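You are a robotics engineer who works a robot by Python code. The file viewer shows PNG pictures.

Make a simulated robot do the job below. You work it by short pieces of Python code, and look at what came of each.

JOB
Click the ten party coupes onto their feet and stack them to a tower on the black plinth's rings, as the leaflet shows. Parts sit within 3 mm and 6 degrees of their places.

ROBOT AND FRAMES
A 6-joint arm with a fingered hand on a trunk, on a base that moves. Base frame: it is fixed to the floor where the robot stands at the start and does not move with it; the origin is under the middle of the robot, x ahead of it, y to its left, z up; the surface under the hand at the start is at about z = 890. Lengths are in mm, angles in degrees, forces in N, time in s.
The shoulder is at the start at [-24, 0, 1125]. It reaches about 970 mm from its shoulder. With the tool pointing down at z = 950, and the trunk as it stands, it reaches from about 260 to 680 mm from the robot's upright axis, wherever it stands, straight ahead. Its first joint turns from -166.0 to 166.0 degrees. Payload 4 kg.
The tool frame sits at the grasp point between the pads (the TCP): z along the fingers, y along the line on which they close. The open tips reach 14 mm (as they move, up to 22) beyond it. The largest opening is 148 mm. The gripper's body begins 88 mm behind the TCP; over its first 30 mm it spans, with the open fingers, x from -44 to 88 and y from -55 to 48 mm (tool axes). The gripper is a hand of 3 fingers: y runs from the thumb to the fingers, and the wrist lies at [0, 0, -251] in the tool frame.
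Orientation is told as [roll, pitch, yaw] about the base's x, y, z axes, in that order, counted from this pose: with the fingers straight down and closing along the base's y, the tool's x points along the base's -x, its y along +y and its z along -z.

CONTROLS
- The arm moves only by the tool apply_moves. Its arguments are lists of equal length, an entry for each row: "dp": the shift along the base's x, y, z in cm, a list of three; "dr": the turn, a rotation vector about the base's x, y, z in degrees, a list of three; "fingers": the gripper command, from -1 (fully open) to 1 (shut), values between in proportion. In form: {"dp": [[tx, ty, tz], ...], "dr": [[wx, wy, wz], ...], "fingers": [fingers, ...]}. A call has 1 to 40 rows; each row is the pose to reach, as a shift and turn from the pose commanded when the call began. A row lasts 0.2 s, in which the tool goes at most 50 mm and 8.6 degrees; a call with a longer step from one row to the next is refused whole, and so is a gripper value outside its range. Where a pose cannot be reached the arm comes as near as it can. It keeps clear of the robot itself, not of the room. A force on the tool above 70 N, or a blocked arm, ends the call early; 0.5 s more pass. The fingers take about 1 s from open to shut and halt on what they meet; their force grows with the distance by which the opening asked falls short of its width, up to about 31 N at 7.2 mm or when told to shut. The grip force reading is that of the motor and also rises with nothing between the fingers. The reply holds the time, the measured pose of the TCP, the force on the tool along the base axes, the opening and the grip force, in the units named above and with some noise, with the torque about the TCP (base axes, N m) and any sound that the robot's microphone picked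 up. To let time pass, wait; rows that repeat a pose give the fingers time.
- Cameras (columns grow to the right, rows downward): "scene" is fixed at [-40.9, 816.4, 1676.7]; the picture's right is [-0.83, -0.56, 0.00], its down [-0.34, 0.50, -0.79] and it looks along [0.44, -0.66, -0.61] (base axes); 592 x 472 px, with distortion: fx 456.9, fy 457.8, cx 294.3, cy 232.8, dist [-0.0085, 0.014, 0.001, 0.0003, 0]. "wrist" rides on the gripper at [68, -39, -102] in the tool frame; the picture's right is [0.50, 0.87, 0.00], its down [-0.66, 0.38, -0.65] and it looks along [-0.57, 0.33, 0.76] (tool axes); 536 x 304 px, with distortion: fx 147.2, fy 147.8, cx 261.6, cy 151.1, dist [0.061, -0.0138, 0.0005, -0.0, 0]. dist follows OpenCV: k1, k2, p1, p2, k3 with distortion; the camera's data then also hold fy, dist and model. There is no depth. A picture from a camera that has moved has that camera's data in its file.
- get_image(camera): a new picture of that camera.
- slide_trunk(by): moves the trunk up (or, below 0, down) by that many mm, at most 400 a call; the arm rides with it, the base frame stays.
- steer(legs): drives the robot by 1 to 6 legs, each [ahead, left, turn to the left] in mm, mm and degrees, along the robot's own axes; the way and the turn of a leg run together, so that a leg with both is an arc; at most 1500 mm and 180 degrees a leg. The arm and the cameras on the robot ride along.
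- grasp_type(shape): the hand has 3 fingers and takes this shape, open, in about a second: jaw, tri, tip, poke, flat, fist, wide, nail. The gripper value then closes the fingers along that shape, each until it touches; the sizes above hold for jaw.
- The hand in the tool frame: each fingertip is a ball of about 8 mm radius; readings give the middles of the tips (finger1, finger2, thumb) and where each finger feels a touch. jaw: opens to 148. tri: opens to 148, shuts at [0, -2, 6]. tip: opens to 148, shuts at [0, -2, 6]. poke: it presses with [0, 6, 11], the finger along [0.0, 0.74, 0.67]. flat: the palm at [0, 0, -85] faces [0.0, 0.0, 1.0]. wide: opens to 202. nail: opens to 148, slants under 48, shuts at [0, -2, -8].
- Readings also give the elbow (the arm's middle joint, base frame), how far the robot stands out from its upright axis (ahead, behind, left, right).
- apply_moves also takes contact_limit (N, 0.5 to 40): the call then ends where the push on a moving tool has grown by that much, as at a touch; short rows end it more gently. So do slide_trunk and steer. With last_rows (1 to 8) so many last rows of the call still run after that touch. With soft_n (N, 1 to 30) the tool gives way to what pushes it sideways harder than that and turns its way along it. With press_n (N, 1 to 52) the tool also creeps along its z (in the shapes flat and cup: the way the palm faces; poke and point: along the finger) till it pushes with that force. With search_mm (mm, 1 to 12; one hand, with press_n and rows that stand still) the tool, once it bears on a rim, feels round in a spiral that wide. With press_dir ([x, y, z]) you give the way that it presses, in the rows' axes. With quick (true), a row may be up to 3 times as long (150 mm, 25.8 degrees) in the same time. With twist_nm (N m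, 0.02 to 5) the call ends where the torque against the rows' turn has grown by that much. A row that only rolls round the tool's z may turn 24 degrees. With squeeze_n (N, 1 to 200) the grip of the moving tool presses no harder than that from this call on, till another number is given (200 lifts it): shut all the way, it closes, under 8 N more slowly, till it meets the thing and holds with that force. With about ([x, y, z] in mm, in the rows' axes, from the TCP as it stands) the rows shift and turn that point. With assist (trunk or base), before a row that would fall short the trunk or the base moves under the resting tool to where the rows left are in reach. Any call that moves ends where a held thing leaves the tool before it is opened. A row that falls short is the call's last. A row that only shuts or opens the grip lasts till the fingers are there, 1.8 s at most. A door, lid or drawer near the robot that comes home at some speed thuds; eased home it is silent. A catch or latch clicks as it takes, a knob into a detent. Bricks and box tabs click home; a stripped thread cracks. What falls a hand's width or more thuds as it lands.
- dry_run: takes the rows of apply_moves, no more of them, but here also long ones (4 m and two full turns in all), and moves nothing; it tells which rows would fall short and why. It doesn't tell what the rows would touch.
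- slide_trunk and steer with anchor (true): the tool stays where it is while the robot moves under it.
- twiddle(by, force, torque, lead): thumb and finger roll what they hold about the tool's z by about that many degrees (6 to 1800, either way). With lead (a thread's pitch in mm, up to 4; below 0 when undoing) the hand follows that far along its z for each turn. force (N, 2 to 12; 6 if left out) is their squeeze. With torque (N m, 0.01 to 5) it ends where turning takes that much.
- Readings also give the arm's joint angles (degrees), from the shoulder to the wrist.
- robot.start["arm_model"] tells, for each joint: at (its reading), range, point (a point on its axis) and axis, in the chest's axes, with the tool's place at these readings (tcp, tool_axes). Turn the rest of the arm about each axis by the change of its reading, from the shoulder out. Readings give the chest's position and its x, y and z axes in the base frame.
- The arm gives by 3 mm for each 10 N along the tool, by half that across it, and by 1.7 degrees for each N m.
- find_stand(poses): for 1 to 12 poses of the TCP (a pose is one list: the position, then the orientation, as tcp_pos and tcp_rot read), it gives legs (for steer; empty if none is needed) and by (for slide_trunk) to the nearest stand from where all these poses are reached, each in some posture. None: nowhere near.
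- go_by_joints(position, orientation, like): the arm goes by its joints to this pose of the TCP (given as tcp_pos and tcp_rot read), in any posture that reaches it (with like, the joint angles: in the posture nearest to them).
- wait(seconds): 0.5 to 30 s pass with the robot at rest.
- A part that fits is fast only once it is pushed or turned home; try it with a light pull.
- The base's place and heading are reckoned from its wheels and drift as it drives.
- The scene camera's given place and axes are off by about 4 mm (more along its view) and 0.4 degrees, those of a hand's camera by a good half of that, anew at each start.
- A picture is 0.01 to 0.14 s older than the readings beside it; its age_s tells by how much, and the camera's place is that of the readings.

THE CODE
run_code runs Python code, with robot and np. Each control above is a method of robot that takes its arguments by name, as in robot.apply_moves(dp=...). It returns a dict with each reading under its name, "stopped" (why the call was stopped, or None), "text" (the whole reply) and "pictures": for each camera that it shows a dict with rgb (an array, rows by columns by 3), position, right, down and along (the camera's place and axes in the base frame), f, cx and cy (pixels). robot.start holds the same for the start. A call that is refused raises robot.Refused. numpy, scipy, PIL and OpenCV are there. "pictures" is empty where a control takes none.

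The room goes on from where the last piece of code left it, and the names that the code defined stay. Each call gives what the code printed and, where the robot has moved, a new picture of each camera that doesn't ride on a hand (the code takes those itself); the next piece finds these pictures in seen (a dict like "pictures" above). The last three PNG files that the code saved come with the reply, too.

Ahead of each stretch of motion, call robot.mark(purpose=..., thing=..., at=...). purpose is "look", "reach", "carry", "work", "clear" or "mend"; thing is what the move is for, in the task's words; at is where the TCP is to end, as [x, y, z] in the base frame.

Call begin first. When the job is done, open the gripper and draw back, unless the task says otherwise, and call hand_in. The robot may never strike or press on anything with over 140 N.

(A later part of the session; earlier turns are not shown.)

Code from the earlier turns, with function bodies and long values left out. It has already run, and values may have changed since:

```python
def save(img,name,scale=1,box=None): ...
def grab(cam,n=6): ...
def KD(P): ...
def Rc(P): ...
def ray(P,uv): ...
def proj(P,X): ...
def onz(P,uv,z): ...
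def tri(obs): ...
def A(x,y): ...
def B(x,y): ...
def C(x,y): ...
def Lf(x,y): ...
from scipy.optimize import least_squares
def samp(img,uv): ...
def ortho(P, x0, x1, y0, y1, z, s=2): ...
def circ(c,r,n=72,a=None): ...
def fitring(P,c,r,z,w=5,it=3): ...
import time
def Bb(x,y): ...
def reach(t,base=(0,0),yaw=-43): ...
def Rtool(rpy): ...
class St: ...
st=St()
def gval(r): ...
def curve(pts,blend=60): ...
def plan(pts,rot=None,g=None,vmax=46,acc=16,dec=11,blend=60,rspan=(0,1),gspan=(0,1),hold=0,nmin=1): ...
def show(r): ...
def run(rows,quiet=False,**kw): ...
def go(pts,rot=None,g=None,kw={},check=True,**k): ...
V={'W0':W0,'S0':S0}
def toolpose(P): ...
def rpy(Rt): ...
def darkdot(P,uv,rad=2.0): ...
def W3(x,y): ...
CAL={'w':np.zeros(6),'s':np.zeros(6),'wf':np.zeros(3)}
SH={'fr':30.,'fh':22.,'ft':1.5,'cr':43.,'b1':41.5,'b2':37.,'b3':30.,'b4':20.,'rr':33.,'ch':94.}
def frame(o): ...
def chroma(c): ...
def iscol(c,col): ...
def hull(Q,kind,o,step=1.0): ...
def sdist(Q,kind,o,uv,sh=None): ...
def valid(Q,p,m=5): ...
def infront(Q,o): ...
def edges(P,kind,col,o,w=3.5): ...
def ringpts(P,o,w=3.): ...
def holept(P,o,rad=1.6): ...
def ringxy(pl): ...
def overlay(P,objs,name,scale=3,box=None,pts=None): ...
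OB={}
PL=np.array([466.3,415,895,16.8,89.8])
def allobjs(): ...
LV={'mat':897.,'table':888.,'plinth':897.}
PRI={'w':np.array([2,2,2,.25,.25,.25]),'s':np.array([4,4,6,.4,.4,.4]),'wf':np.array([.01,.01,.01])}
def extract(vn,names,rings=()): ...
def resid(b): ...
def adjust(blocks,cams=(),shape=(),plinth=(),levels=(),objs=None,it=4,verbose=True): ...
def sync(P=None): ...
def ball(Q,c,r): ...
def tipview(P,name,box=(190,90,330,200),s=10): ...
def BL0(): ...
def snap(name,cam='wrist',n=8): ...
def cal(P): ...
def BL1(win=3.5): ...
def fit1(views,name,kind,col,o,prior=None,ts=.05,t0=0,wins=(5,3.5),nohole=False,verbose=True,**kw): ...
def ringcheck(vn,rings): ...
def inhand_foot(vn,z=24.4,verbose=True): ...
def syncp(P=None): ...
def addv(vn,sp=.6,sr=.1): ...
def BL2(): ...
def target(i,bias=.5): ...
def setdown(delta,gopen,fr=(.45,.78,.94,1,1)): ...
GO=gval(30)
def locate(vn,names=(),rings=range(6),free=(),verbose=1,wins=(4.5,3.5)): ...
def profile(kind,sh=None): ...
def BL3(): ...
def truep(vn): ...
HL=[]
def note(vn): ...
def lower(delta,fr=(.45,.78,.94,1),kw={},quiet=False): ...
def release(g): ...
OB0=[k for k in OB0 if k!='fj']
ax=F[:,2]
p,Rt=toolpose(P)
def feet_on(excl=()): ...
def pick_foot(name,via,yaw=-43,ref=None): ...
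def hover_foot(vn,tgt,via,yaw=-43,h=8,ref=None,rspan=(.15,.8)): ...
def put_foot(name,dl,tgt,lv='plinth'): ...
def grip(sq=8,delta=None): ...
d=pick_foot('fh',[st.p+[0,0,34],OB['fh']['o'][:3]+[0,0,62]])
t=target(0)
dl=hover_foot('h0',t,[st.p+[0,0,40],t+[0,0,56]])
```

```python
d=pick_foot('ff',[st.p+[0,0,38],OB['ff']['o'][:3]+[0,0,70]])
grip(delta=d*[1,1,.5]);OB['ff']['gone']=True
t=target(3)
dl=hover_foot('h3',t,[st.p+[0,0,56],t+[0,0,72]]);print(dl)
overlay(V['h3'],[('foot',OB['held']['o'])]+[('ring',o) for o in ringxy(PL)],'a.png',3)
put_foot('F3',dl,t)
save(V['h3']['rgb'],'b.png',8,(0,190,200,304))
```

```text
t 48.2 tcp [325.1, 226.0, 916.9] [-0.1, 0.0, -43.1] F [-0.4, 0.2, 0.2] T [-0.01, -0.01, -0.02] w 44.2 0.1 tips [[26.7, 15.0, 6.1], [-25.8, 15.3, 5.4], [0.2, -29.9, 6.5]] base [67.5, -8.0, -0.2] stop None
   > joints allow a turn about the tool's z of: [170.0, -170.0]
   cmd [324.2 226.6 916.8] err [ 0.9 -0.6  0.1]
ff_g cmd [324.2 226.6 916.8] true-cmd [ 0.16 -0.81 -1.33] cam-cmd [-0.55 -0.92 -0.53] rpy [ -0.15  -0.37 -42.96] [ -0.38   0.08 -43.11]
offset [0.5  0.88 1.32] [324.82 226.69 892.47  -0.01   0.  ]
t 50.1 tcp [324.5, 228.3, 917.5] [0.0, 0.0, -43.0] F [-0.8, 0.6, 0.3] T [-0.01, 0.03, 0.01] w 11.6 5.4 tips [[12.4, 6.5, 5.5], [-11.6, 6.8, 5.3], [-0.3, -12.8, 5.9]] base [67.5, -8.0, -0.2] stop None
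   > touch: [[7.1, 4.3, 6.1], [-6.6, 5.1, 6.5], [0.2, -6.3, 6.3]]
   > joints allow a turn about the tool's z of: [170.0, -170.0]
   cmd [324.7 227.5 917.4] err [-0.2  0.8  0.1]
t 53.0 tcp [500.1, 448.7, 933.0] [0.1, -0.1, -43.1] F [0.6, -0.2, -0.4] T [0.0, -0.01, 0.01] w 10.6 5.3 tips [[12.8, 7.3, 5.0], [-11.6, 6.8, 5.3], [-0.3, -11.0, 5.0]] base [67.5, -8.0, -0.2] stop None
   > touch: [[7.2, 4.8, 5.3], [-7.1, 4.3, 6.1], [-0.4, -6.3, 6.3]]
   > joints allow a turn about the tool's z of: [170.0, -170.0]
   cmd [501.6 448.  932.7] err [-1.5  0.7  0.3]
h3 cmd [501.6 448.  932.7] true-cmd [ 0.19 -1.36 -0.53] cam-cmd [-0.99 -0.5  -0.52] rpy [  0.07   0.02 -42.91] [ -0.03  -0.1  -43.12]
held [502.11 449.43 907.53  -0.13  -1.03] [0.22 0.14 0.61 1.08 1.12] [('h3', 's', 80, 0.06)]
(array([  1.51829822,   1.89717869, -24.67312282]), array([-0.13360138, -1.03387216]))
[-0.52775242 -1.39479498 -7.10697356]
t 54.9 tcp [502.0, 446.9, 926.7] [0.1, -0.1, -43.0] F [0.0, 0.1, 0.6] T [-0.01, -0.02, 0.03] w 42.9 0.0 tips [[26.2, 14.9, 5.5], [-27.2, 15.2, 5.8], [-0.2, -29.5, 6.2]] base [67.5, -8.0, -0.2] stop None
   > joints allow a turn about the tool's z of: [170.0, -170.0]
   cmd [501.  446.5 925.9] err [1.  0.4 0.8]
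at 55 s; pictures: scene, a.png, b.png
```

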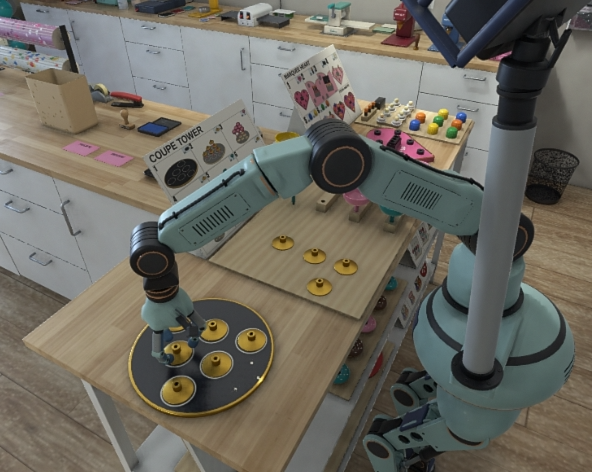

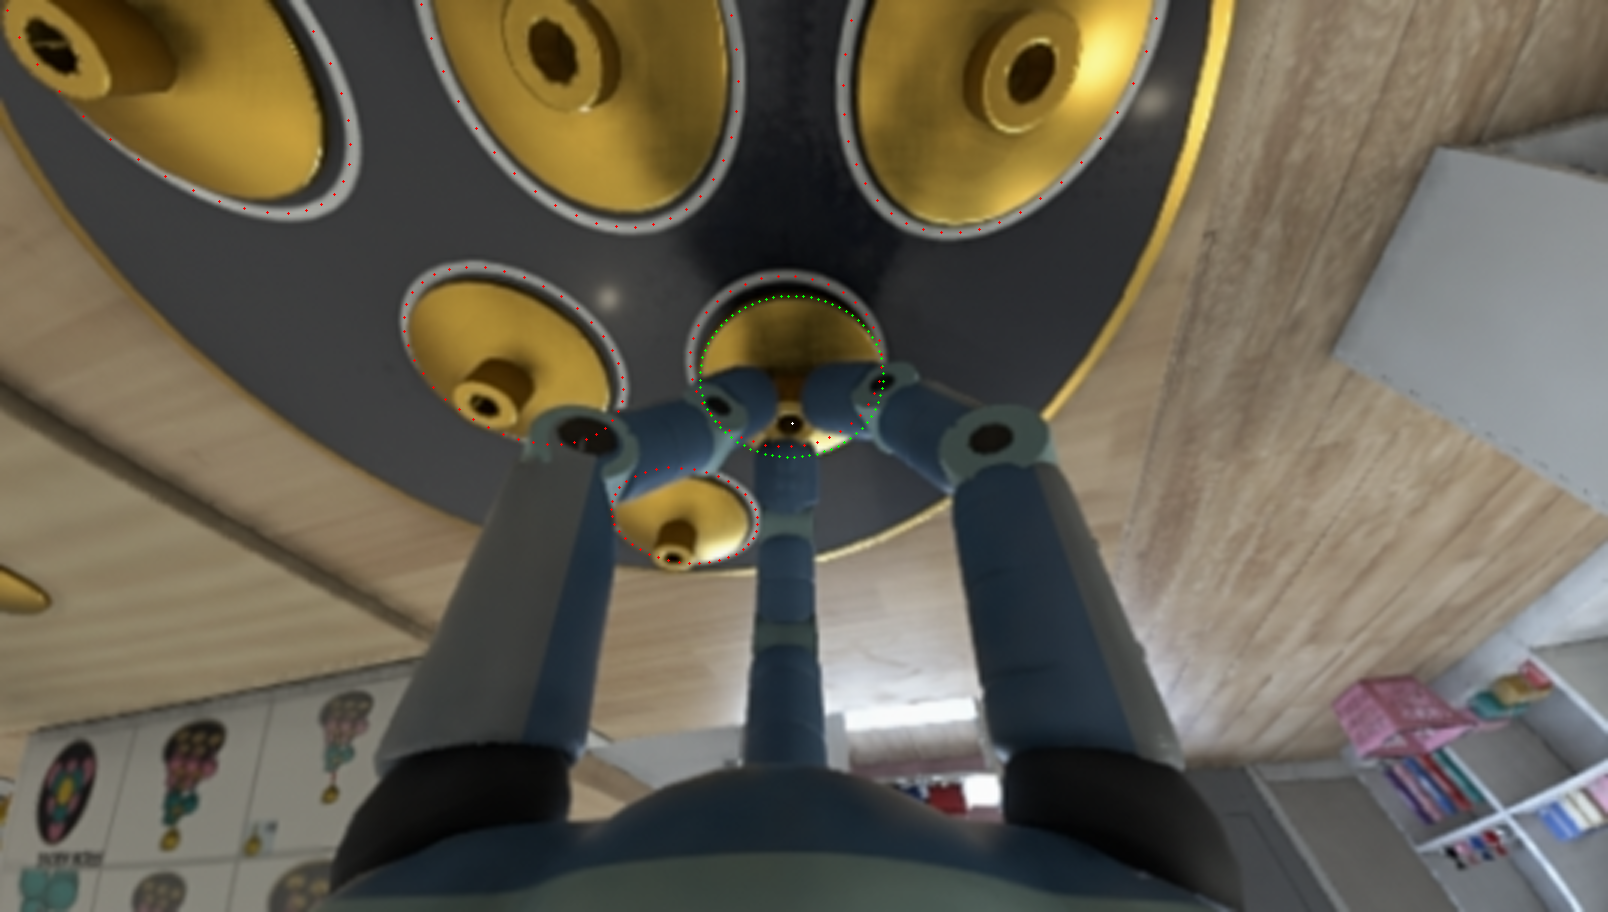

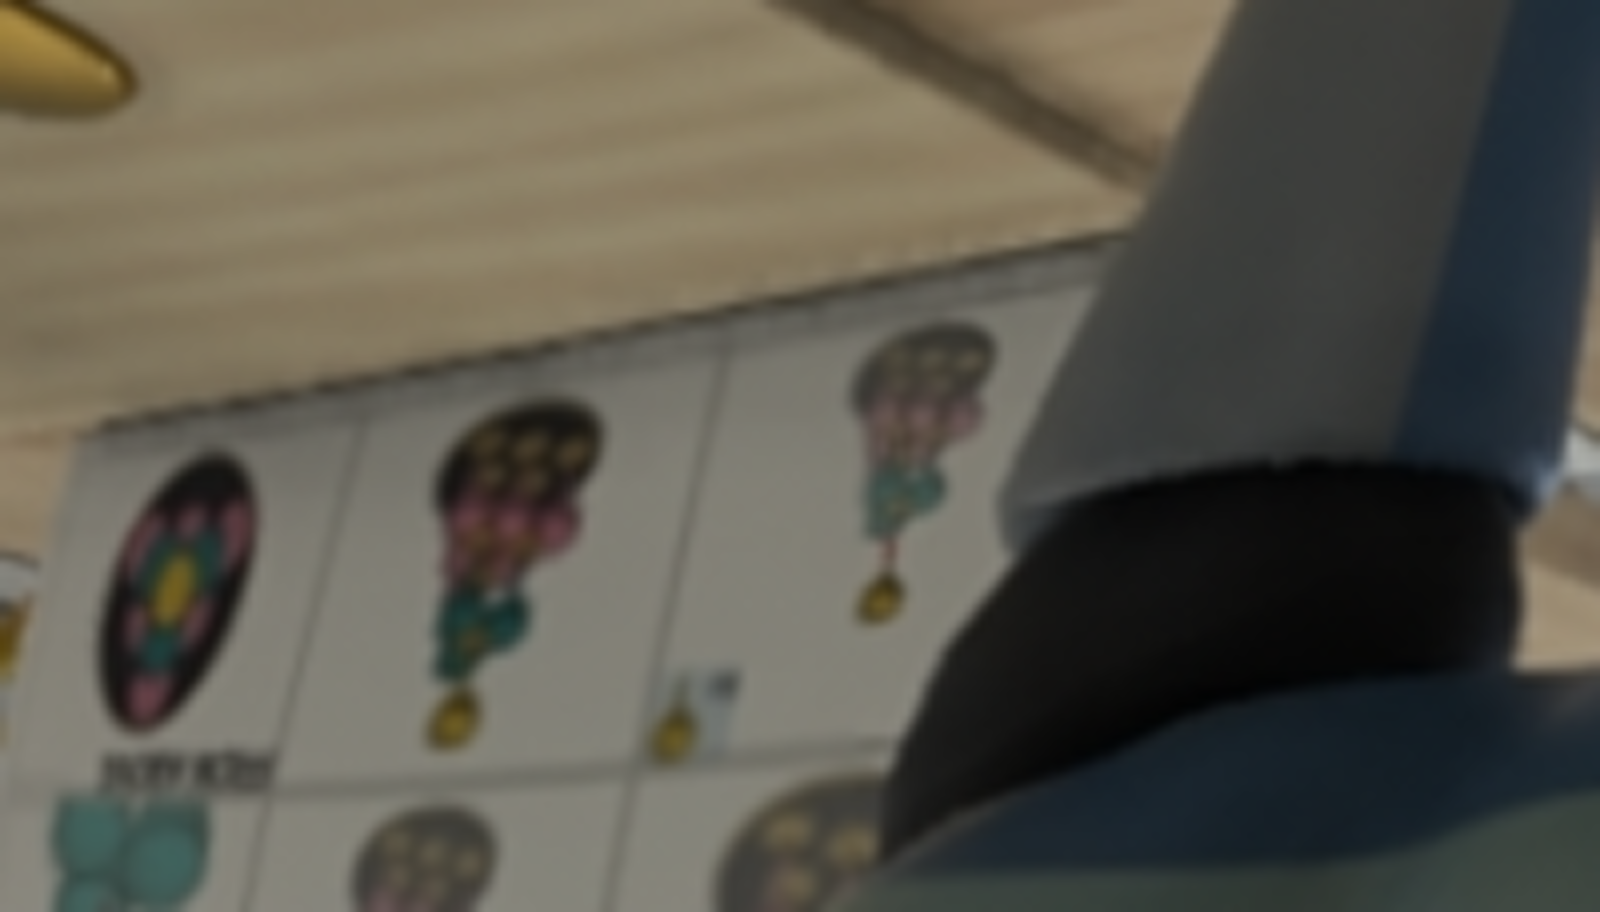

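```python
P=snap('r3');locate('r3',[],free=['F0','F1','F3','F4','F5'],verbose=0)
for i in (0,1,3,4,5): print(i,(OB['F%d'%i]['o'][:3]-ringxy(PL)[i]).round(2))
o=OB['p_m']['o'];print(o)
GC=gval(62)
robot.mark(purpose='reach',thing='pink coupe',at=[*o[:2].round(0),1000])
go([st.p+[0,0,70],[440,100,1075],o[:3]+[0,0,82],o[:3]+[0,0,42]],g=GC,gspan=(.08,.6),blend=[50,150,40])
P=snap('pm1')
cups=lambda ex=():[k for k,v in OB.items() if v['kind']=='cup' and k not in ex and k!='held' and not v.get('gone')]
locate('pm1',cups()+['fb','fc','fd','fe'],rings=(),verbose=1);note('pm1')
overlay(P,[(OB[k]['kind'],OB[k]['o']) for k in cups()+feet_on()],'a.png',3)
S1=snap('S1','scene')
overlay(S1,[('foot',OB[k]['o']) for k in feet_on()]+[('ring',o) for o in ringxy(PL)],'b.png',8,(120,290,290,425))
```

```text
0 [ 0.54 -1.57  0.25]
1 [ 0.76 -2.18  0.26]
3 [ 1.04 -0.4   0.24]
4 [-1.34  0.77  0.13]
5 [-0.17  0.67  0.25]
[ 415.4543206  -178.08359698  994.3411388    -0.29763164    0.1221877 ]
t 59.1 tcp [416.0, -177.3, 1036.3] [0.1, 0.0, -43.0] F [-0.8, -0.1, -1.4] T [0.01, 0.0, -0.01] w 105.2 0.1 tips [[52.5, 30.5, 6.2], [-52.9, 31.1, 6.1], [-0.2, -62.6, 6.5]] base [67.5, -8.0, -0.2] stop None
   > joints allow a turn about the tool's z of: [240.0, -90.0]
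   cmd [ 415.5 -178.1 1036.3] err [ 0.5  0.8 -0. ]
v_pm1 [ 1.04 -0.43 -0.01 -0.16 -0.03 -0.16] [0.09 0.08 0.06 0.02 0.02 0.02]
pm1 cmd [ 415.5 -178.1 1036.3] true-cmd [ 0.57  1.38 -0.46] cam-cmd [ 0.65  0.29 -0.19] rpy [  0.12  -0.4  -42.82] [  0.08   0.08 -43.03]
at 59 s; pictures: scene, a.png, b.png
```

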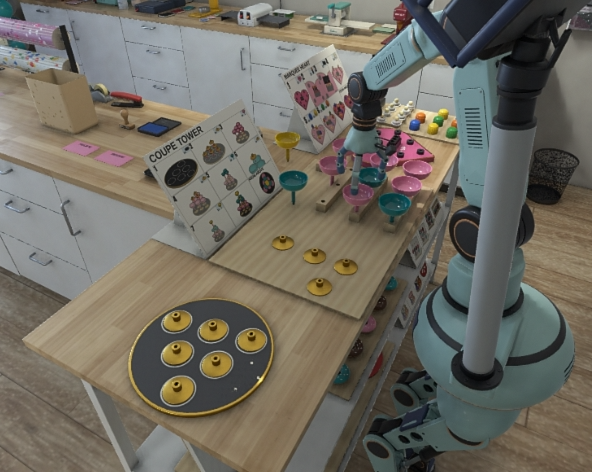

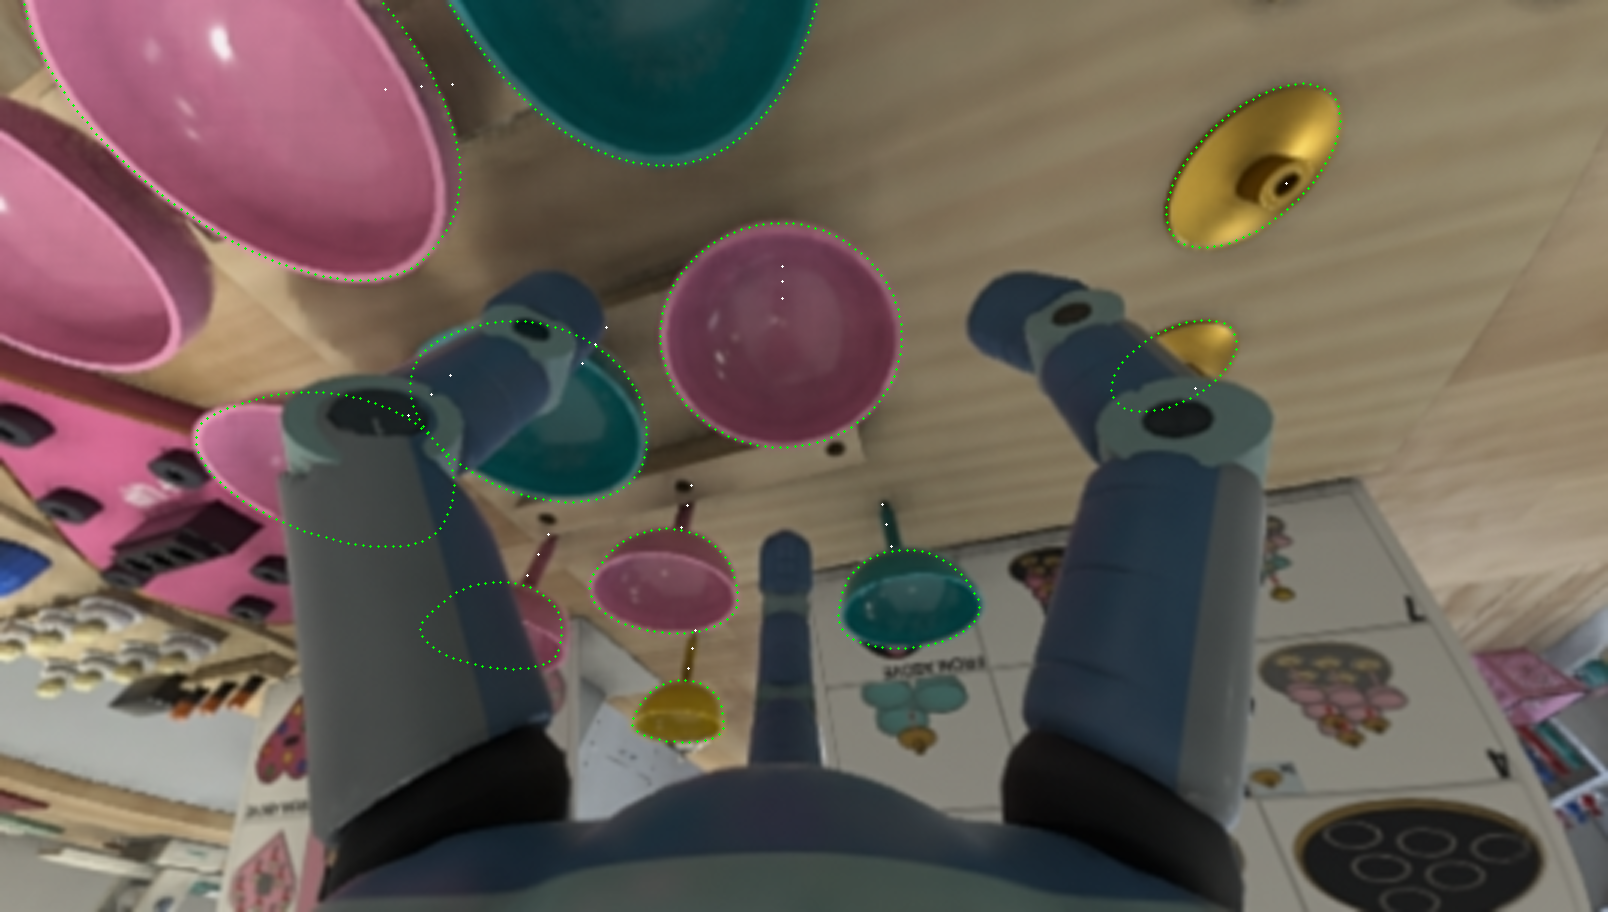

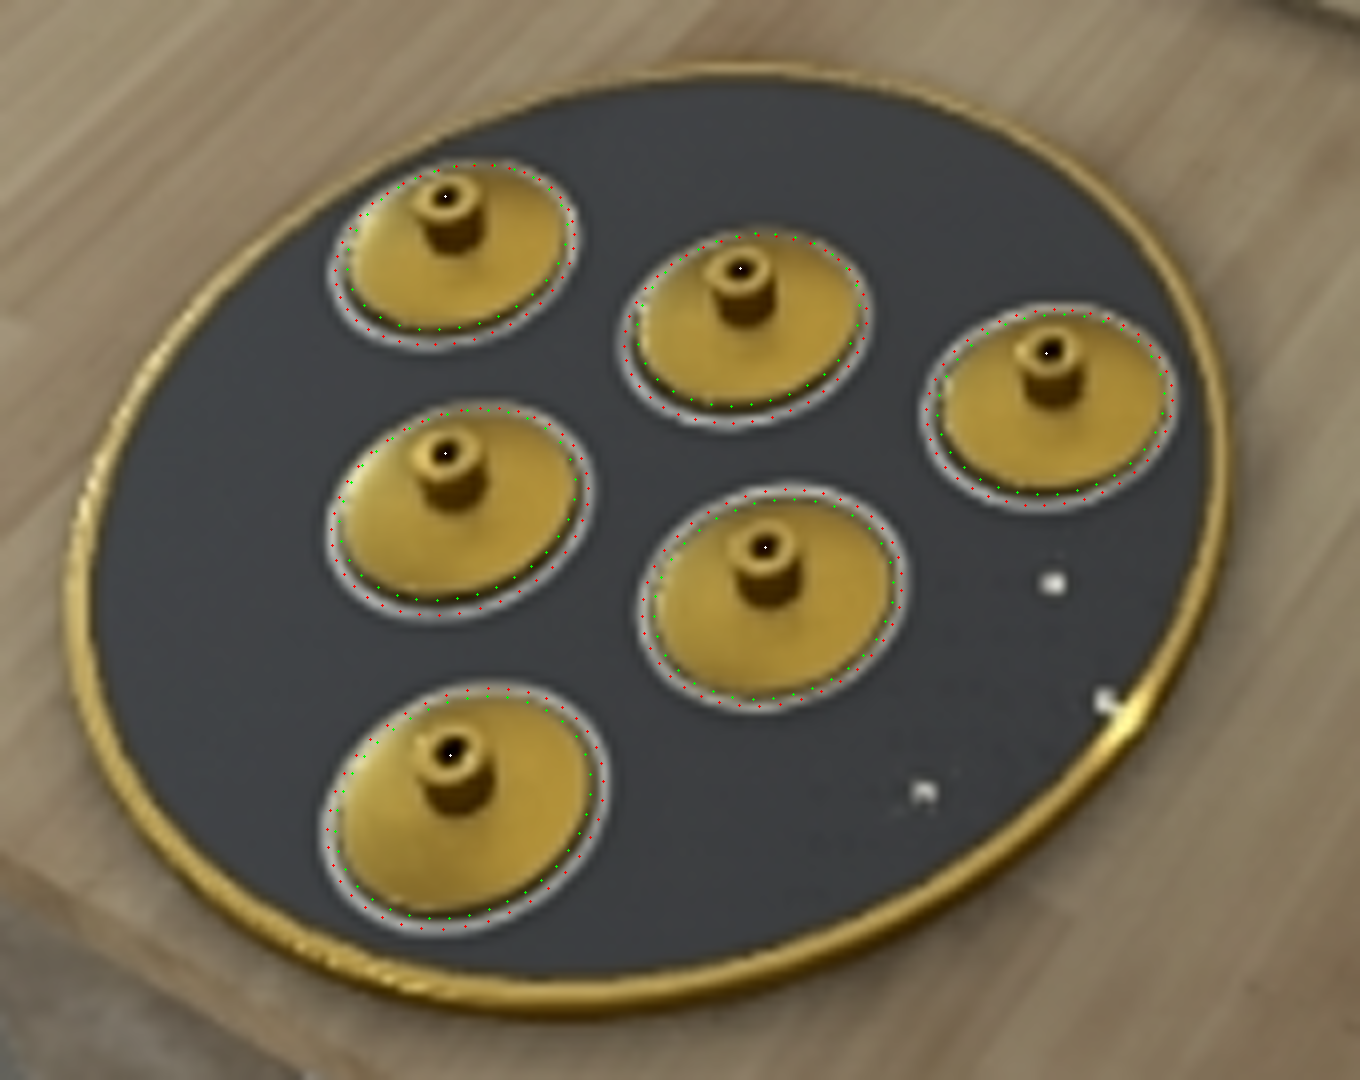

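```python
_ringpts0=ringpts
def ringpts(P,o,w=3.):
    uv,wt=_ringpts0(P,o,w)
    if len(uv)==0: return uv,wt
    Q=cal(P);k=np.ones(len(uv),bool)
    for f in P.get('occ',[]):
        if np.hypot(*(f[:2]-o[:2]))<50: k&=sdist(Q,'foot',f,uv)*wt>1.3+0.7*wt
    return uv[k],wt[k]
for vn,fs in {'S1':range(6),'r3':range(6),'h3':[0,1,2,4,5],'h0':[1,2,4,5],'fg_g':[2,4,5],'fi1':[4,5],'h2':[4,5],'fj1':[5],'fh_g':[1,2,4,5],'h1':[2,4,5],'ff_g':[0,1,2,4,5]}.items(): V[vn]['occ']=[OB['F%d'%i]['o'] for i in fs]
OB['fj']=dict(kind='foot',col='gold',o=np.array([405.6,436.1,900.7,0,0]),lv='plinth',gone=True);OB0.append('fj')
FN=['F%d'%i for i in range(6)]
VIEWS={'S1':(FN+['fb','fc','fd','fe'],range(6)),'r3':(['F0','F1','F3','F4','F5'],range(6)),'h3':(['F0','F1','F4','F5'],[0,1,2,4,5]),'h0':(['F1'],[1,3]),'fg_g':(['F2','fd','fh'],range(6)),'fi1':(['F5','ff','fe','fc'],range(6)),'h2':(['F4'],[0,1,3,4]),'h1':(['F4','F2'],[0,2,3,4]),
 'pm1':(['p_m','t_m','p_m3','p_l','t_l','yel','p_f','fb','fc','t_r','p_r2'],())}
def BLall(): return BL3()+sum([extract(v,n,r) for v,(n,r) in VIEWS.items()],[])
def bundle(n=2,shape=('fr','fh','ft','cr','b1','b2','b3','b4','rr','ch'),extra=[]):
    for it in range(n):
        BL=BLall();vs=sorted({b[0] for b in BL if 'v_'+b[0] in CAL})
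        SDs=adjust(BL,['w','s','e0']+extra+['v_'+v for v in vs],shape,range(5),('mat','table','plinth'),it=2,verbose=0)
    print('w',CAL['w'].round(2),SDs[('cam','w')],'wf',CAL['wf'].round(2),'s',CAL['s'].round(2),'\n',{k:round(float(v),2) for k,v in SH.items()},'\nPL',PL.round(2),{k:round(float(v),2) for k,v in LV.items()})
    return BL,SDs
t0=time.time();PRI['wf']=np.array([.3,.5,.5])
BL,SDs=bundle(extra=['wf']);print(time.time()-t0)
for i in range(6): print(i,(OB['F%d'%i]['o'][:3]-ringxy(PL)[i]).round(2))
for k in cups(): print(k,OB[k]['o'].round(2),[(b[0],round(float(np.median(np.abs(resid(b)))),2)) for b in BL if b[1]==k])
for h in HL: print(h[0],(truep(h[0])-h[1]).round(2),(h[3]-h[1]).round(2),(h[4]-h[1]).round(2),(CAL['v_'+h[0]][3:]@Rc(V[h[0]])).round(2))
```

```text
w [-0.33 -1.32 -0.73 -0.28  0.02 -0.17] [np.float64(0.32), np.float64(0.9), np.float64(1.04), np.float64(0.06), np.float64(0.04), np.float64(0.04)] wf [ 0.19 -0.47 -0.32] s [ 6.65 -9.3   5.06 -0.35 -0.14  0.48] 
 {'fr': 30.03, 'fh': 21.58, 'ft': 1.66, 'cr': 42.92, 'b1': 40.93, 'b2': 37.9, 'b3': 31.45, 'b4': 22.1, 'rr': 32.88, 'ch': 93.21} 
PL [465.69 410.77 899.91  16.25  89.34] {'mat': 900.54, 'table': 891.68, 'plinth': 900.22}
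51.58306670188904
0 [-0.24 -1.33  0.35]
1 [ 0.13 -1.7   0.33]
2 [-1.37 -0.96  0.4 ]
3 [ 0.66 -0.42  0.34]
4 [-1.21  0.97  0.15]
5 [-0.05  0.28  0.36]
t_r [ 310.25 -187.27  993.83   -0.56   -0.22] [('S0', 0.26), ('W0', 0.2), ('fa1', 0.19), ('pm1', 0.08)]
p_r2 [ 319.73 -291.37  993.72   -0.47   -0.33] [('S0', 0.23), ('W0', 0.22), ('fa1', 0.43), ('pm1', 0.16)]
p_r3 [ 329.58 -396.15  993.72    0.23    0.17] [('S0', 0.2), ('W0', 0.28)]
p_m [ 414.88 -177.99  993.7    -0.29   -0.11] [('S0', 0.22), ('W0', 0.16), ('fa1', 0.13), ('fa2', 0.22), ('pm1', 0.07)]
t_m [ 424.86 -282.39  993.77   -0.19   -0.03] [('S0', 0.27), ('W0', 0.26), ('pm1', 0.06)]
p_m3 [ 434.4  -386.89  993.73   -0.4     0.2 ] [('S0', 0.64), ('W0', 0.22), ('fa1', 0.33), ('pm1', 0.71)]
t_l [ 607.43 -141.21  993.78   -0.37    0.37] [('S0', 0.45), ('W0', 0.72), ('pm1', 0.44)]
p_l [ 555.21 -281.6   993.75    0.02    0.15] [('S0', 0.11), ('W0', 0.28), ('fa1', 0.24), ('pm1', 0.17)]
p_f [ 593.04 -423.03  984.96   -0.25   -0.06] [('S0', 0.29), ('pm1', 0.91)]
yel [ 781.01 -364.02  984.84    0.37    0.48] [('S0', 0.29), ('pm1', 0.36)]
fj1 [0.93 0.42 0.13] [1.13 0.26 1.25] [1.42 2.36 0.5 ] [ 0.01  0.04 -0.03]
h4 [ 0.6   0.6  -0.06] [0.86 1.17 0.09] [0.01 1.67 0.6 ] [-0.14 -0.09 -0.08]
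d4 [0.72 1.2  0.13] [ 1.37  1.76 -0.11] [0.84 1.25 0.71] [-0.09 -0.04 -0.07]
fi1 [ 0.33 -1.09  0.6 ] [-0.03 -0.94  1.18] [ 1.38 -0.41  0.84] [ 0.08 -0.05  0.03]
h2 [-0.25 -0.34  1.03] [-0.54  0.01  1.15] [0.62 1.57 0.98] [-0.08  0.02 -0.09]
fg_g [-1.14 -0.41  0.48] [-1.7  -0.17  1.22] [-0.78  0.2   1.37] [0.02 0.02 0.03]
h1 [-0.75  0.47  0.58] [-0.66  1.42  0.33] [-1.13  1.23  1.18] [-0.11 -0.05 -0.04]
fh_g [-1.64  0.45 -0.05] [-2.11  1.85  0.61] [-1.08  2.05  0.56] [ 0.01 -0.   -0.1 ]
h0 [-0.18 -0.12  0.58] [-0.81  0.18 -0.51] [-0.03  0.91 -0.12] [-0.03  0.04  0.04]
ff_g [ 0.16 -0.81 -1.33] [-0.55 -0.92 -0.53] [ 0.93 -0.61  0.12] [ 0.   -0.24  0.03]
h3 [-0.73 -0.36 -0.26] [-0.99 -0.5  -0.52] [-1.48  0.67  0.28] [0.08 0.03 0.09]
pm1 [ 0.18  1.4  -0.47] [ 0.65  0.29 -0.19] [ 0.55  0.78 -0.04] [-0.07 -0.04  0.01]
at 59 s; pictures: none, as the robot has not moved
```

```python
def cup_down(name,vn,dz=5.8,r=57):
    dl=OB[name]['o'][:3]+[0,0,dz]-truep(vn);print('dl',dl.round(2))
    assert np.abs(dl[:2]).max()<8
    go([st.p+dl*[1,1,.5],st.p+dl],g=gval(r),gspan=(0,.7),blend=10,acc=9,dec=6,vmax=20)
cup_down('p_m','pm1')
P=snap('pm2');locate('pm2',cups()+['fb','fc','fd','fe'],rings=(),verbose=0);note('pm2')
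o1=fit1(['pm2'],'tmp','cup','pink',OB['p_m']['o'],prior=(3,3,3),ts=3);OB.pop('tmp')
print('rim-tcp',(OB['p_m']['o'][:3]-truep('pm2')).round(2),(o1[:3]-truep('pm2')).round(2))
overlay(P,[('cup',o1)],'a.png',6,(150,50,380,220))
```

```text
dl [ -0.76  -1.3  -36.38]
t 60.4 tcp [414.8, -178.5, 999.6] [0.1, 0.0, -43.0] F [-0.6, 0.4, -0.2] T [-0.01, 0.01, 0.01] w 96.3 0.1 tips [[49.1, 27.9, 6.0], [-48.9, 27.1, 5.9], [-0.1, -57.4, 5.9]] base [67.5, -8.0, -0.2] stop None
   > joints allow a turn about the tool's z of: [240.0, -90.0]
   cmd [ 414.7 -179.4 1000. ] err [ 0.1  0.9 -0.4]
pm2 cmd [ 414.7 -179.4 1000. ] true-cmd [-0.83  0.92 -0.62] cam-cmd [-0.39  0.21 -0.98] rpy [  0.03  -0.32 -42.84] [ -0.02   0.   -43.  ]
tmp [ 415.16 -177.91  993.91   -0.04    0.45] [0.14 0.11 0.28 0.35 0.45] [('pm2', 's', 280, 0.15)]
rim-tcp [ 1.02  0.47 -5.65] [ 1.29  0.55 -5.44]
at 60 s; pictures: scene, a.png
```

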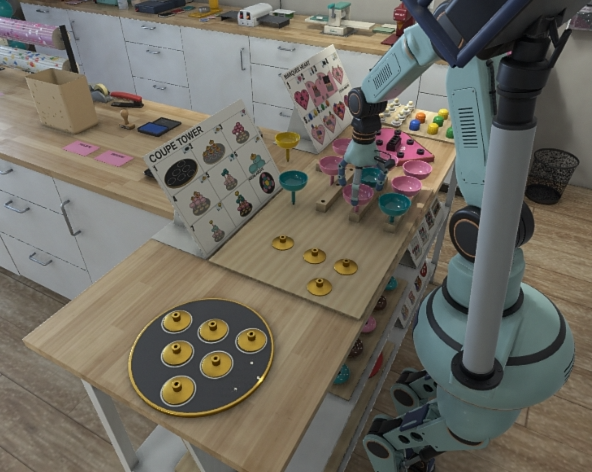

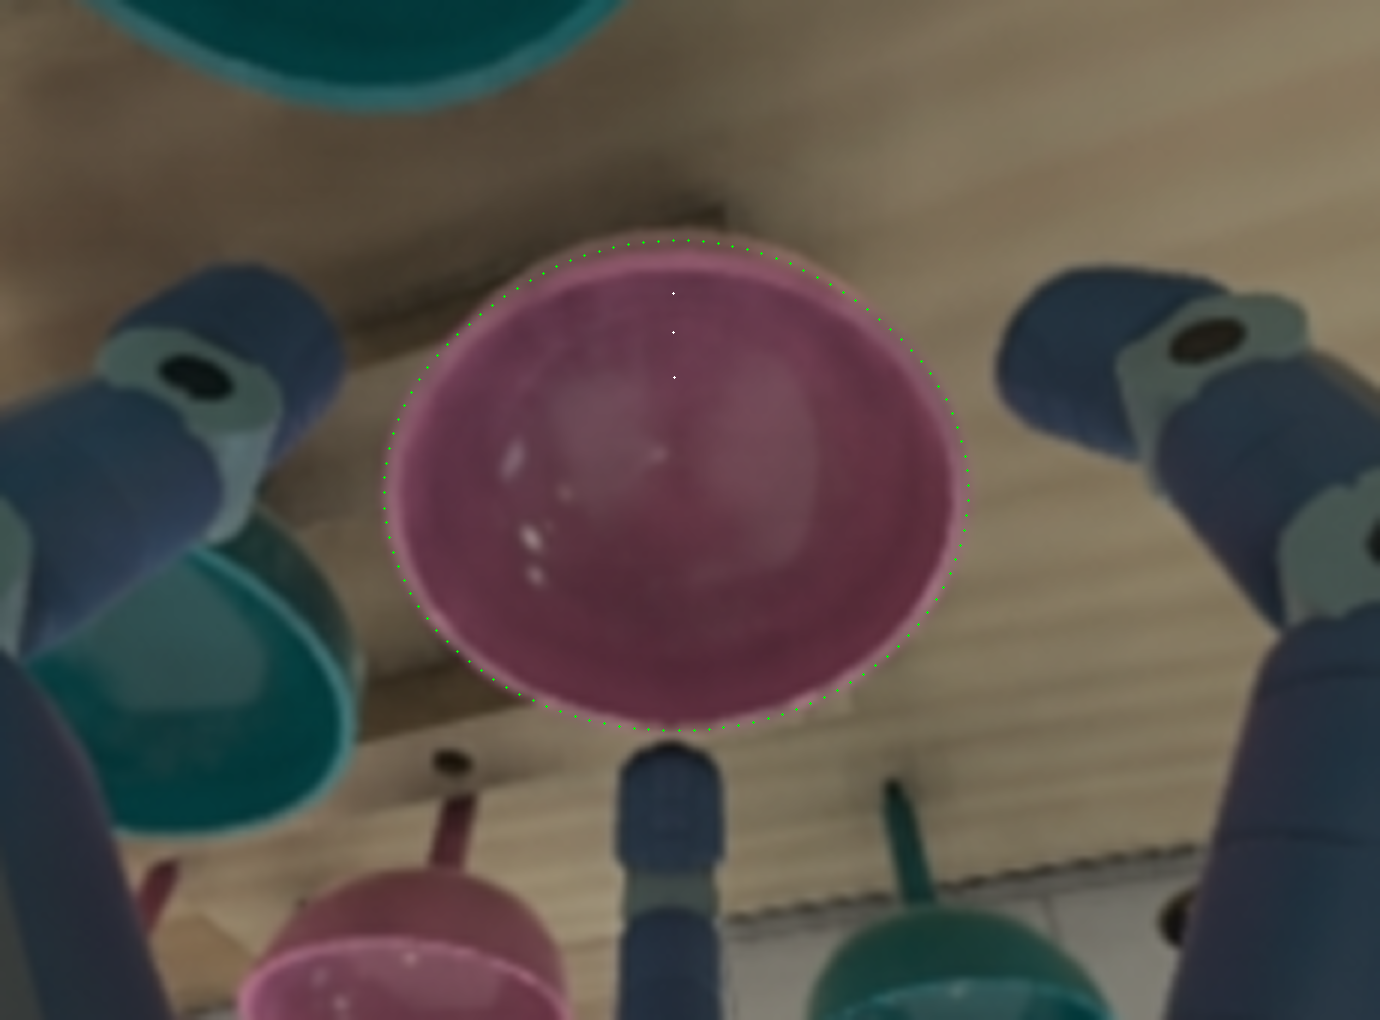

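```python
SH['ri']=41.
def rimpts(P,o,w=2.5,col='pink'):
    Q=cal(P);o=np.array(o,float);F=frame(o)
    p=proj(Q,circ([0,0,0],SH['ri'],180)@F.T+o[:3]);d=np.roll(p,-1,0)-np.roll(p,1,0);n=np.c_[d[:,1],-d[:,0]];n/=np.linalg.norm(n,axis=1)[:,None]
    if ((p-p.mean(0))*n).sum()<0: n=-n
    k=valid(Q,p);p,n=p[k],n[k]
    s=np.arange(-w,w+.01,.2);c=samp(P['rgbf'],p[:,None]+s[None,:,None]*n[:,None]).clip(0,255)
    v=c@({'pink':[.3,.3,.4],'teal':[.1,.4,.5],'yellow':[.5,.5,0]}[col])
    g=np.gradient(v,axis=1)/.2;i=g.argmax(1);gm=g.max(1)
    ok=(gm>4)&(np.abs(s[i])<w-.5)&iscol(c[:,0],col)&(c[np.arange(len(i)),np.minimum(i+4,len(s)-1)].min(1)<200)
    g=np.clip(g-.5*gm[:,None],0,None);g[np.abs(s[None]-s[i][:,None])>1.]=0
    x=(g*s).sum(1)/(g.sum(1)+1e-9)
    return (p+x[:,None]*n)[ok],n[ok]
def planerad(Q,o,uv):
    F=frame(o);d=ray(Q,uv)@F;c=(Q['position']-o[:3])@F;t=-c[2]/d[:,2]
    return np.hypot(c[0]+t*d[:,0],c[1]+t*d[:,1])
def fitrim(vn,o,col='pink',free_r=False,sp=(5,5,3,3,3),verbose=True):
    P=V[vn];Q=cal(P);o0=np.array(o,float);o=o0.copy();ri=SH['ri']
    for w in (3.5,2.5,2.):
        uv,n=rimpts(P,o,w,col);wt=1/np.abs(planerad(Q,o,uv+.5*n)-planerad(Q,o,uv-.5*n))
        def f(x): return np.r_[(planerad(Q,x[:5],uv)-(x[5] if free_r else ri))*wt/.25,(x[:5]-o0)/np.array(sp)*1.5,(x[5]-ri)*.01]
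        r=least_squares(f,np.r_[o,ri],loss='soft_l1');o=r.x[:5]
    if verbose: print('rim',vn,o.round(2),round(r.x[5],2),len(uv),round(float(np.median(np.abs(r.fun[:len(uv)])))*.25,3))
    return (o,r.x[5],uv) if free_r else o
for vn in('pm1','pm2'):
    o,ri,uv=fitrim(vn,np.r_[OB['p_m']['o'][:3],0,0],free_r=True,sp=(5,5,.02,3,3))
SH['ri']=ri
for vn in('pm1','pm2'): o2=fitrim(vn,np.r_[OB['p_m']['o'][:3],0,0])
grip(12,delta=[1.1,.5,0])
P=snap('pm3');locate('pm3',cups(['p_m'])+['fb','fc','fd','fe'],rings=(),verbose=0);note('pm3')
o3=fitrim('pm3',o2);o4=fit1(['pm3'],'tmp','cup','pink',OB['p_m']['o'],prior=(3,3,3),ts=3);OB.pop('tmp')
print('rim-tcp',(o3[:3]-truep('pm3')).round(2))
overlay(P,[('cup',o4)],'a.png',6,(150,50,380,220),pts=rimpts(P,o3)[0])
```

```text
rim pm1 [ 414.92 -177.92  993.7     0.32    0.26] 40.4 180 0.073
rim pm2 [ 414.93 -177.86  993.7     0.03   -0.15] 40.47 180 0.124
rim pm1 [ 415.05 -177.95  993.46    0.31    0.27] 40.47 180 0.073
rim pm2 [ 414.92 -177.87  993.72    0.05   -0.13] 40.47 179 0.125
t 61.9 tcp [414.2, -178.1, 1000.0] [0.0, -0.1, -43.0] F [-1.5, 0.0, 0.6] T [0.0, 0.03, -0.01] w 78.2 5.3 tips [[41.2, 23.1, 5.9], [-40.1, 23.1, 5.4], [0.0, -46.9, 6.1]] base [67.5, -8.0, -0.2] stop None
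   > touch: [[37.4, 20.9, 8.7], [-36.6, 19.9, 9.1], [-0.1, -43.3, 9.3]]
   > joints allow a turn about the tool's z of: [240.0, -90.0]
   cmd [ 415.8 -178.9 1000. ] err [-1.6  0.8  0. ]
pm3 cmd [ 415.8 -178.9 1000. ] true-cmd [-0.98  1.09  0.83] cam-cmd [-0.23 -0.65  1.14] rpy [  0.    -0.36 -42.84] [  0.04  -0.06 -42.97]
rim pm3 [ 413.43 -178.05  993.64    0.1    -1.28] 40.47 153 0.127
tmp [ 413.57 -178.16  993.83    0.29   -0.45] [0.14 0.13 0.31 0.39 0.49] [('pm3', 's', 257, 0.23)]
rim-tcp [-1.4  -0.26 -7.16]
at 62 s; pictures: scene, a.png
```

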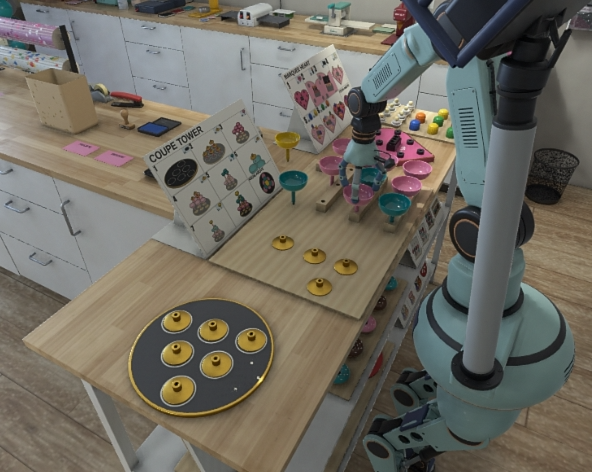

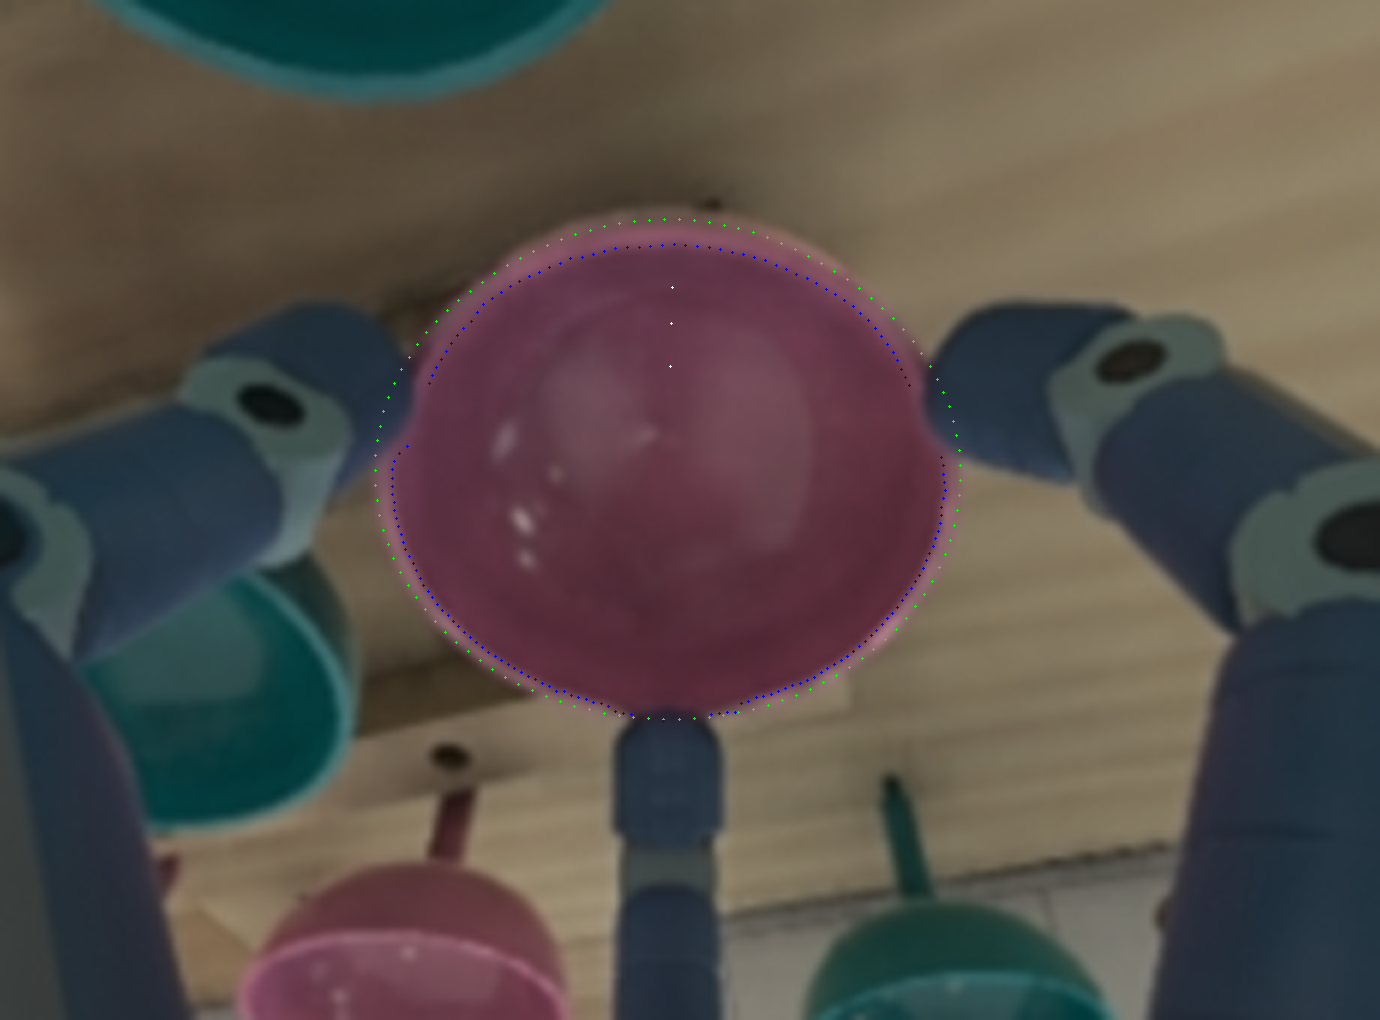

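```python
robot.mark(purpose='mend',thing='pink coupe',at=[415,-178,997])
d=[.08,0,-.38]
r=run(dict(dp=[[0,0,0],d,d],dr=[[0,0,0]]*3,fingers=[gval(53),gval(53),1]),squeeze_n=12)
P=snap('pm4');locate('pm4',cups(['p_m'])+['fb','fc','fd','fe'],rings=(),verbose=0);note('pm4')
o3=fitrim('pm4',o2)
print('rim-tcp',(o3[:3]-truep('pm4')).round(2),'tip',(o3[:3]-frame(o3)[:,2]*SH['ch']).round(2))
overlay(P,[('cup',o3)],'a.png',6,(150,50,380,220),pts=rimpts(P,o3)[0])
```

```text
t 63.8 tcp [416.1, -179.8, 996.5] [0.1, -0.1, -43.0] F [0.9, 0.1, 0.7] T [-0.03, -0.02, -0.03] w 79.3 11.8 tips [[41.8, 24.0, 5.7], [-41.5, 22.8, 5.6], [0.0, -46.9, 6.1]] base [67.5, -8.0, -0.2] stop None
   > touch: [[35.9, 21.0, 6.5], [-36.3, 19.8, 5.8], [0.1, -41.9, 5.7]]
   > joints allow a turn about the tool's z of: [240.0, -90.0]
   cmd [ 416.6 -178.9  996.2] err [-0.5 -0.9  0.3]
pm4 cmd [ 416.6 -178.9  996.2] true-cmd [-0.68  0.56  0.54] cam-cmd [-0.41 -0.76  0.67] rpy [  0.02  -0.36 -42.86] [  0.07  -0.07 -43.07]
rim pm4 [ 414.96 -178.19  994.35    0.05    0.38] 40.47 160 0.095
rim-tcp [-0.96  0.13 -2.36] tip [ 414.34 -178.11  901.14]
at 64 s; pictures: scene, a.png
```

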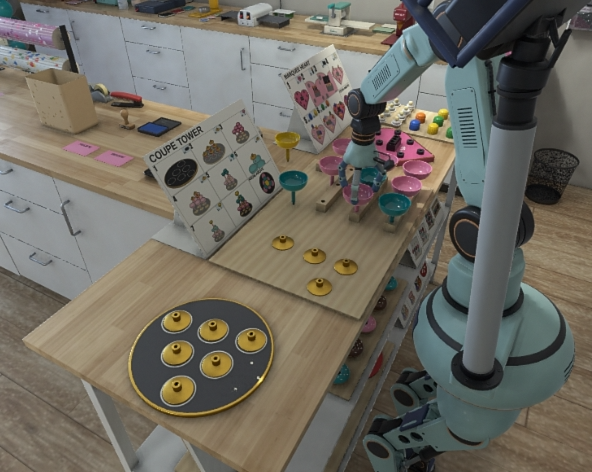

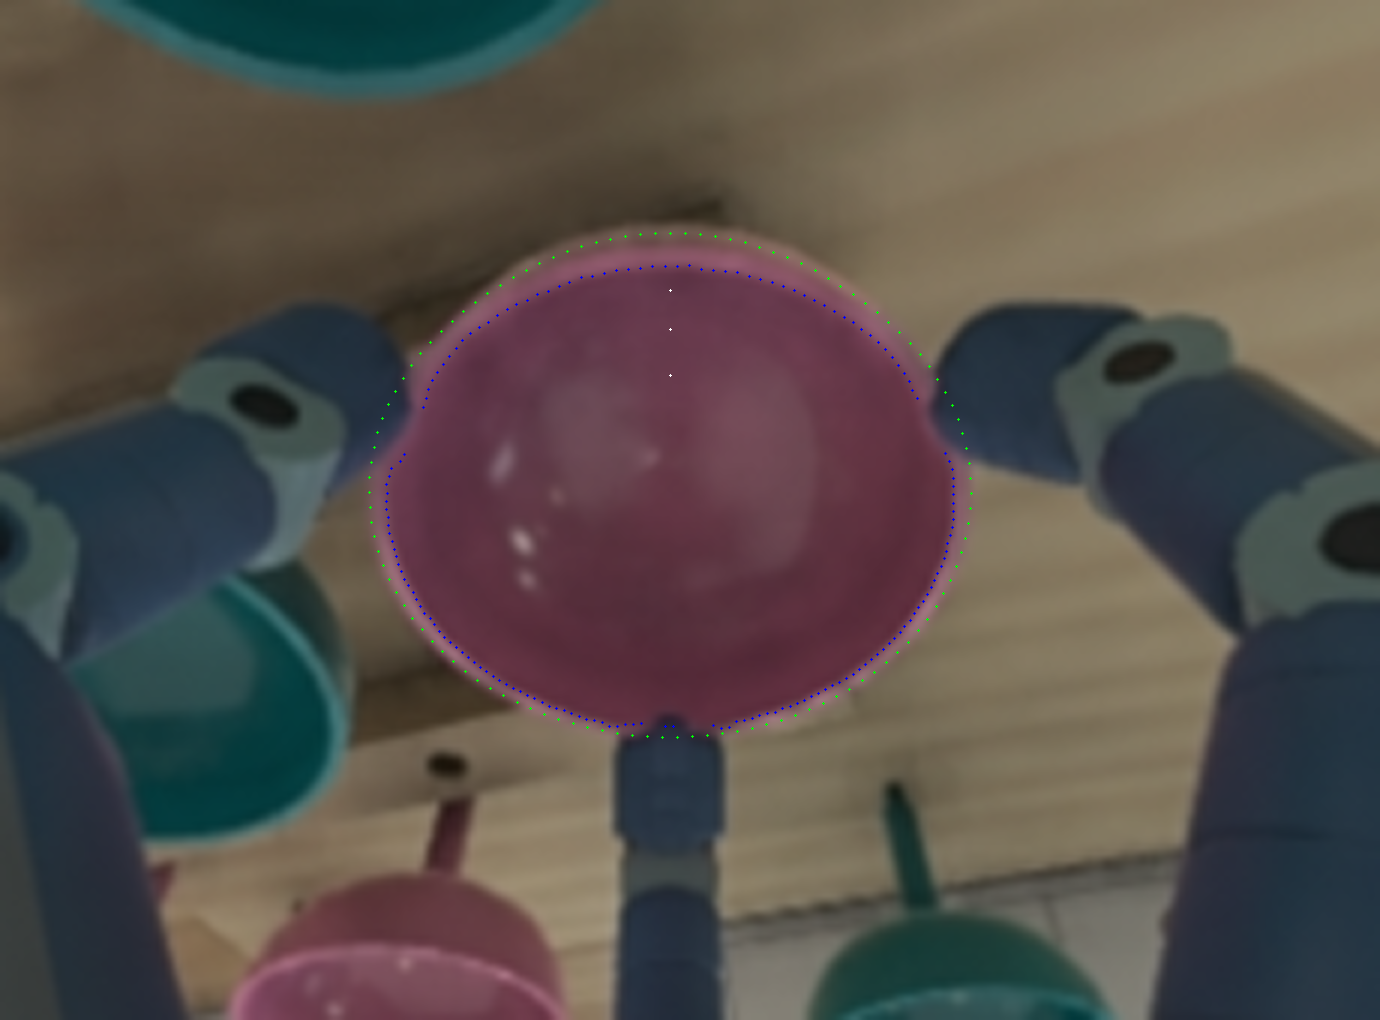

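```python
def tip_of(o): return o[:3]-frame(o)[:,2]*SH['ch']
def sock(name): return OB[name]['o'][:3]+[0,0,SH['fh']]
def tiltvec(Rm): # rotvec x,y of a frame's z axis
    z=Rm[:,2];return np.degrees([-np.arcsin(z[1]),np.arcsin(z[0])])
def hold(vn,o):
    Rt=toolpose(cal(V[vn]))[1];p=toolpose(cal(V[vn]))[0]
    st.hp=Rt.T@(o[:3]-p);st.hz=Rt.T@frame(o)[:,2];st.htip=toolpose(V[vn])[1].T@(tip_of(o)-truep(vn))
def held_guess(vn):
    p,Rt=toolpose(cal(V[vn]));z=Rt@st.hz
    return np.r_[p+Rt@st.hp,np.degrees([-np.arcsin(z[1]),np.arcsin(z[0])])]
def tcp_for(tip,yaw): return tip-Rtool([0,0,yaw])@st.htip
hold('pm4',o3);OB['p_m']['gone']=True
tp=tcp_for(sock('F0')+[0,0,6],-43);print(tp)
robot.mark(purpose='carry',thing='pink coupe',at=tp.round(0).tolist())
go([st.p+[0,0,72],tp+[0,0,40],tp],blend=[34,30],acc=11,dec=8)
P=snap('c0a');P['occ']=[OB[k]['o'] for k in FN];locate('c0a',FN,verbose=1);note('c0a')
g=held_guess('c0a');o=fitrim('c0a',g);print('guess',g.round(2));print('tip-socket',(tip_of(o)-sock('F0')).round(2),(tip_of(g)-sock('F0')).round(2))
overlay(P,[('cup',o)]+[('foot',OB[k]['o']) for k in FN]+[('ring',x) for x in ringxy(PL)],'a.png',4,(100,0,430,230))
S=snap('Sc0a','scene',12)
def sceneview(S,o,fs,name,c,half=(30,34),s=16):
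    u=proj(cal(S),c)[0];box=(int(u[0]-half[0]),int(u[1]-half[1]),int(u[0]+half[0]),int(u[1]+half[1]))
    overlay(S,[('cup',o)]+[('foot',OB[k]['o']) for k in fs],name,s,box)
sceneview(S,o,['F0'],'b.png',sock('F0')+[0,0,30])
```

```text
[ 567.40164836  384.71112128 1023.40030745]
t 68.3 tcp [567.9, 385.4, 1024.6] [0.1, -0.1, -43.0] F [-0.6, 0.2, -0.5] T [0.0, 0.01, 0.01] w 78.3 11.6 tips [[41.8, 24.0, 5.7], [-41.5, 22.8, 5.6], [0.0, -46.9, 6.1]] base [67.5, -8.0, -0.2] stop None
   > touch: [[35.0, 20.4, 5.5], [-36.2, 21.3, 6.0], [-0.4, -41.7, 6.2]]
   > joints allow a turn about the tool's z of: [180.0, -160.0]
   cmd [ 567.4  384.7 1023.4] err [0.5 0.7 1.2]
v_c0a [ 0.07  0.02  0.31 -0.05 -0.05 -0.07] [0.31 0.27 0.23 0.08 0.07 0.06]
c0a cmd [ 567.4  384.7 1023.4] true-cmd [-0.28  0.61  1.49] cam-cmd [-0.51  0.6   1.71] rpy [  0.1   -0.42 -42.84] [  0.09  -0.04 -43.  ]
rim c0a [ 566.74  385.39 1022.57   -0.08    0.05] 40.47 159 0.088
guess [ 566.34  385.37 1022.68    0.07    0.28]
tip-socket [1.   0.34 7.53] [0.22 0.56 7.63]
at 68 s; pictures: scene, a.png, b.png
```

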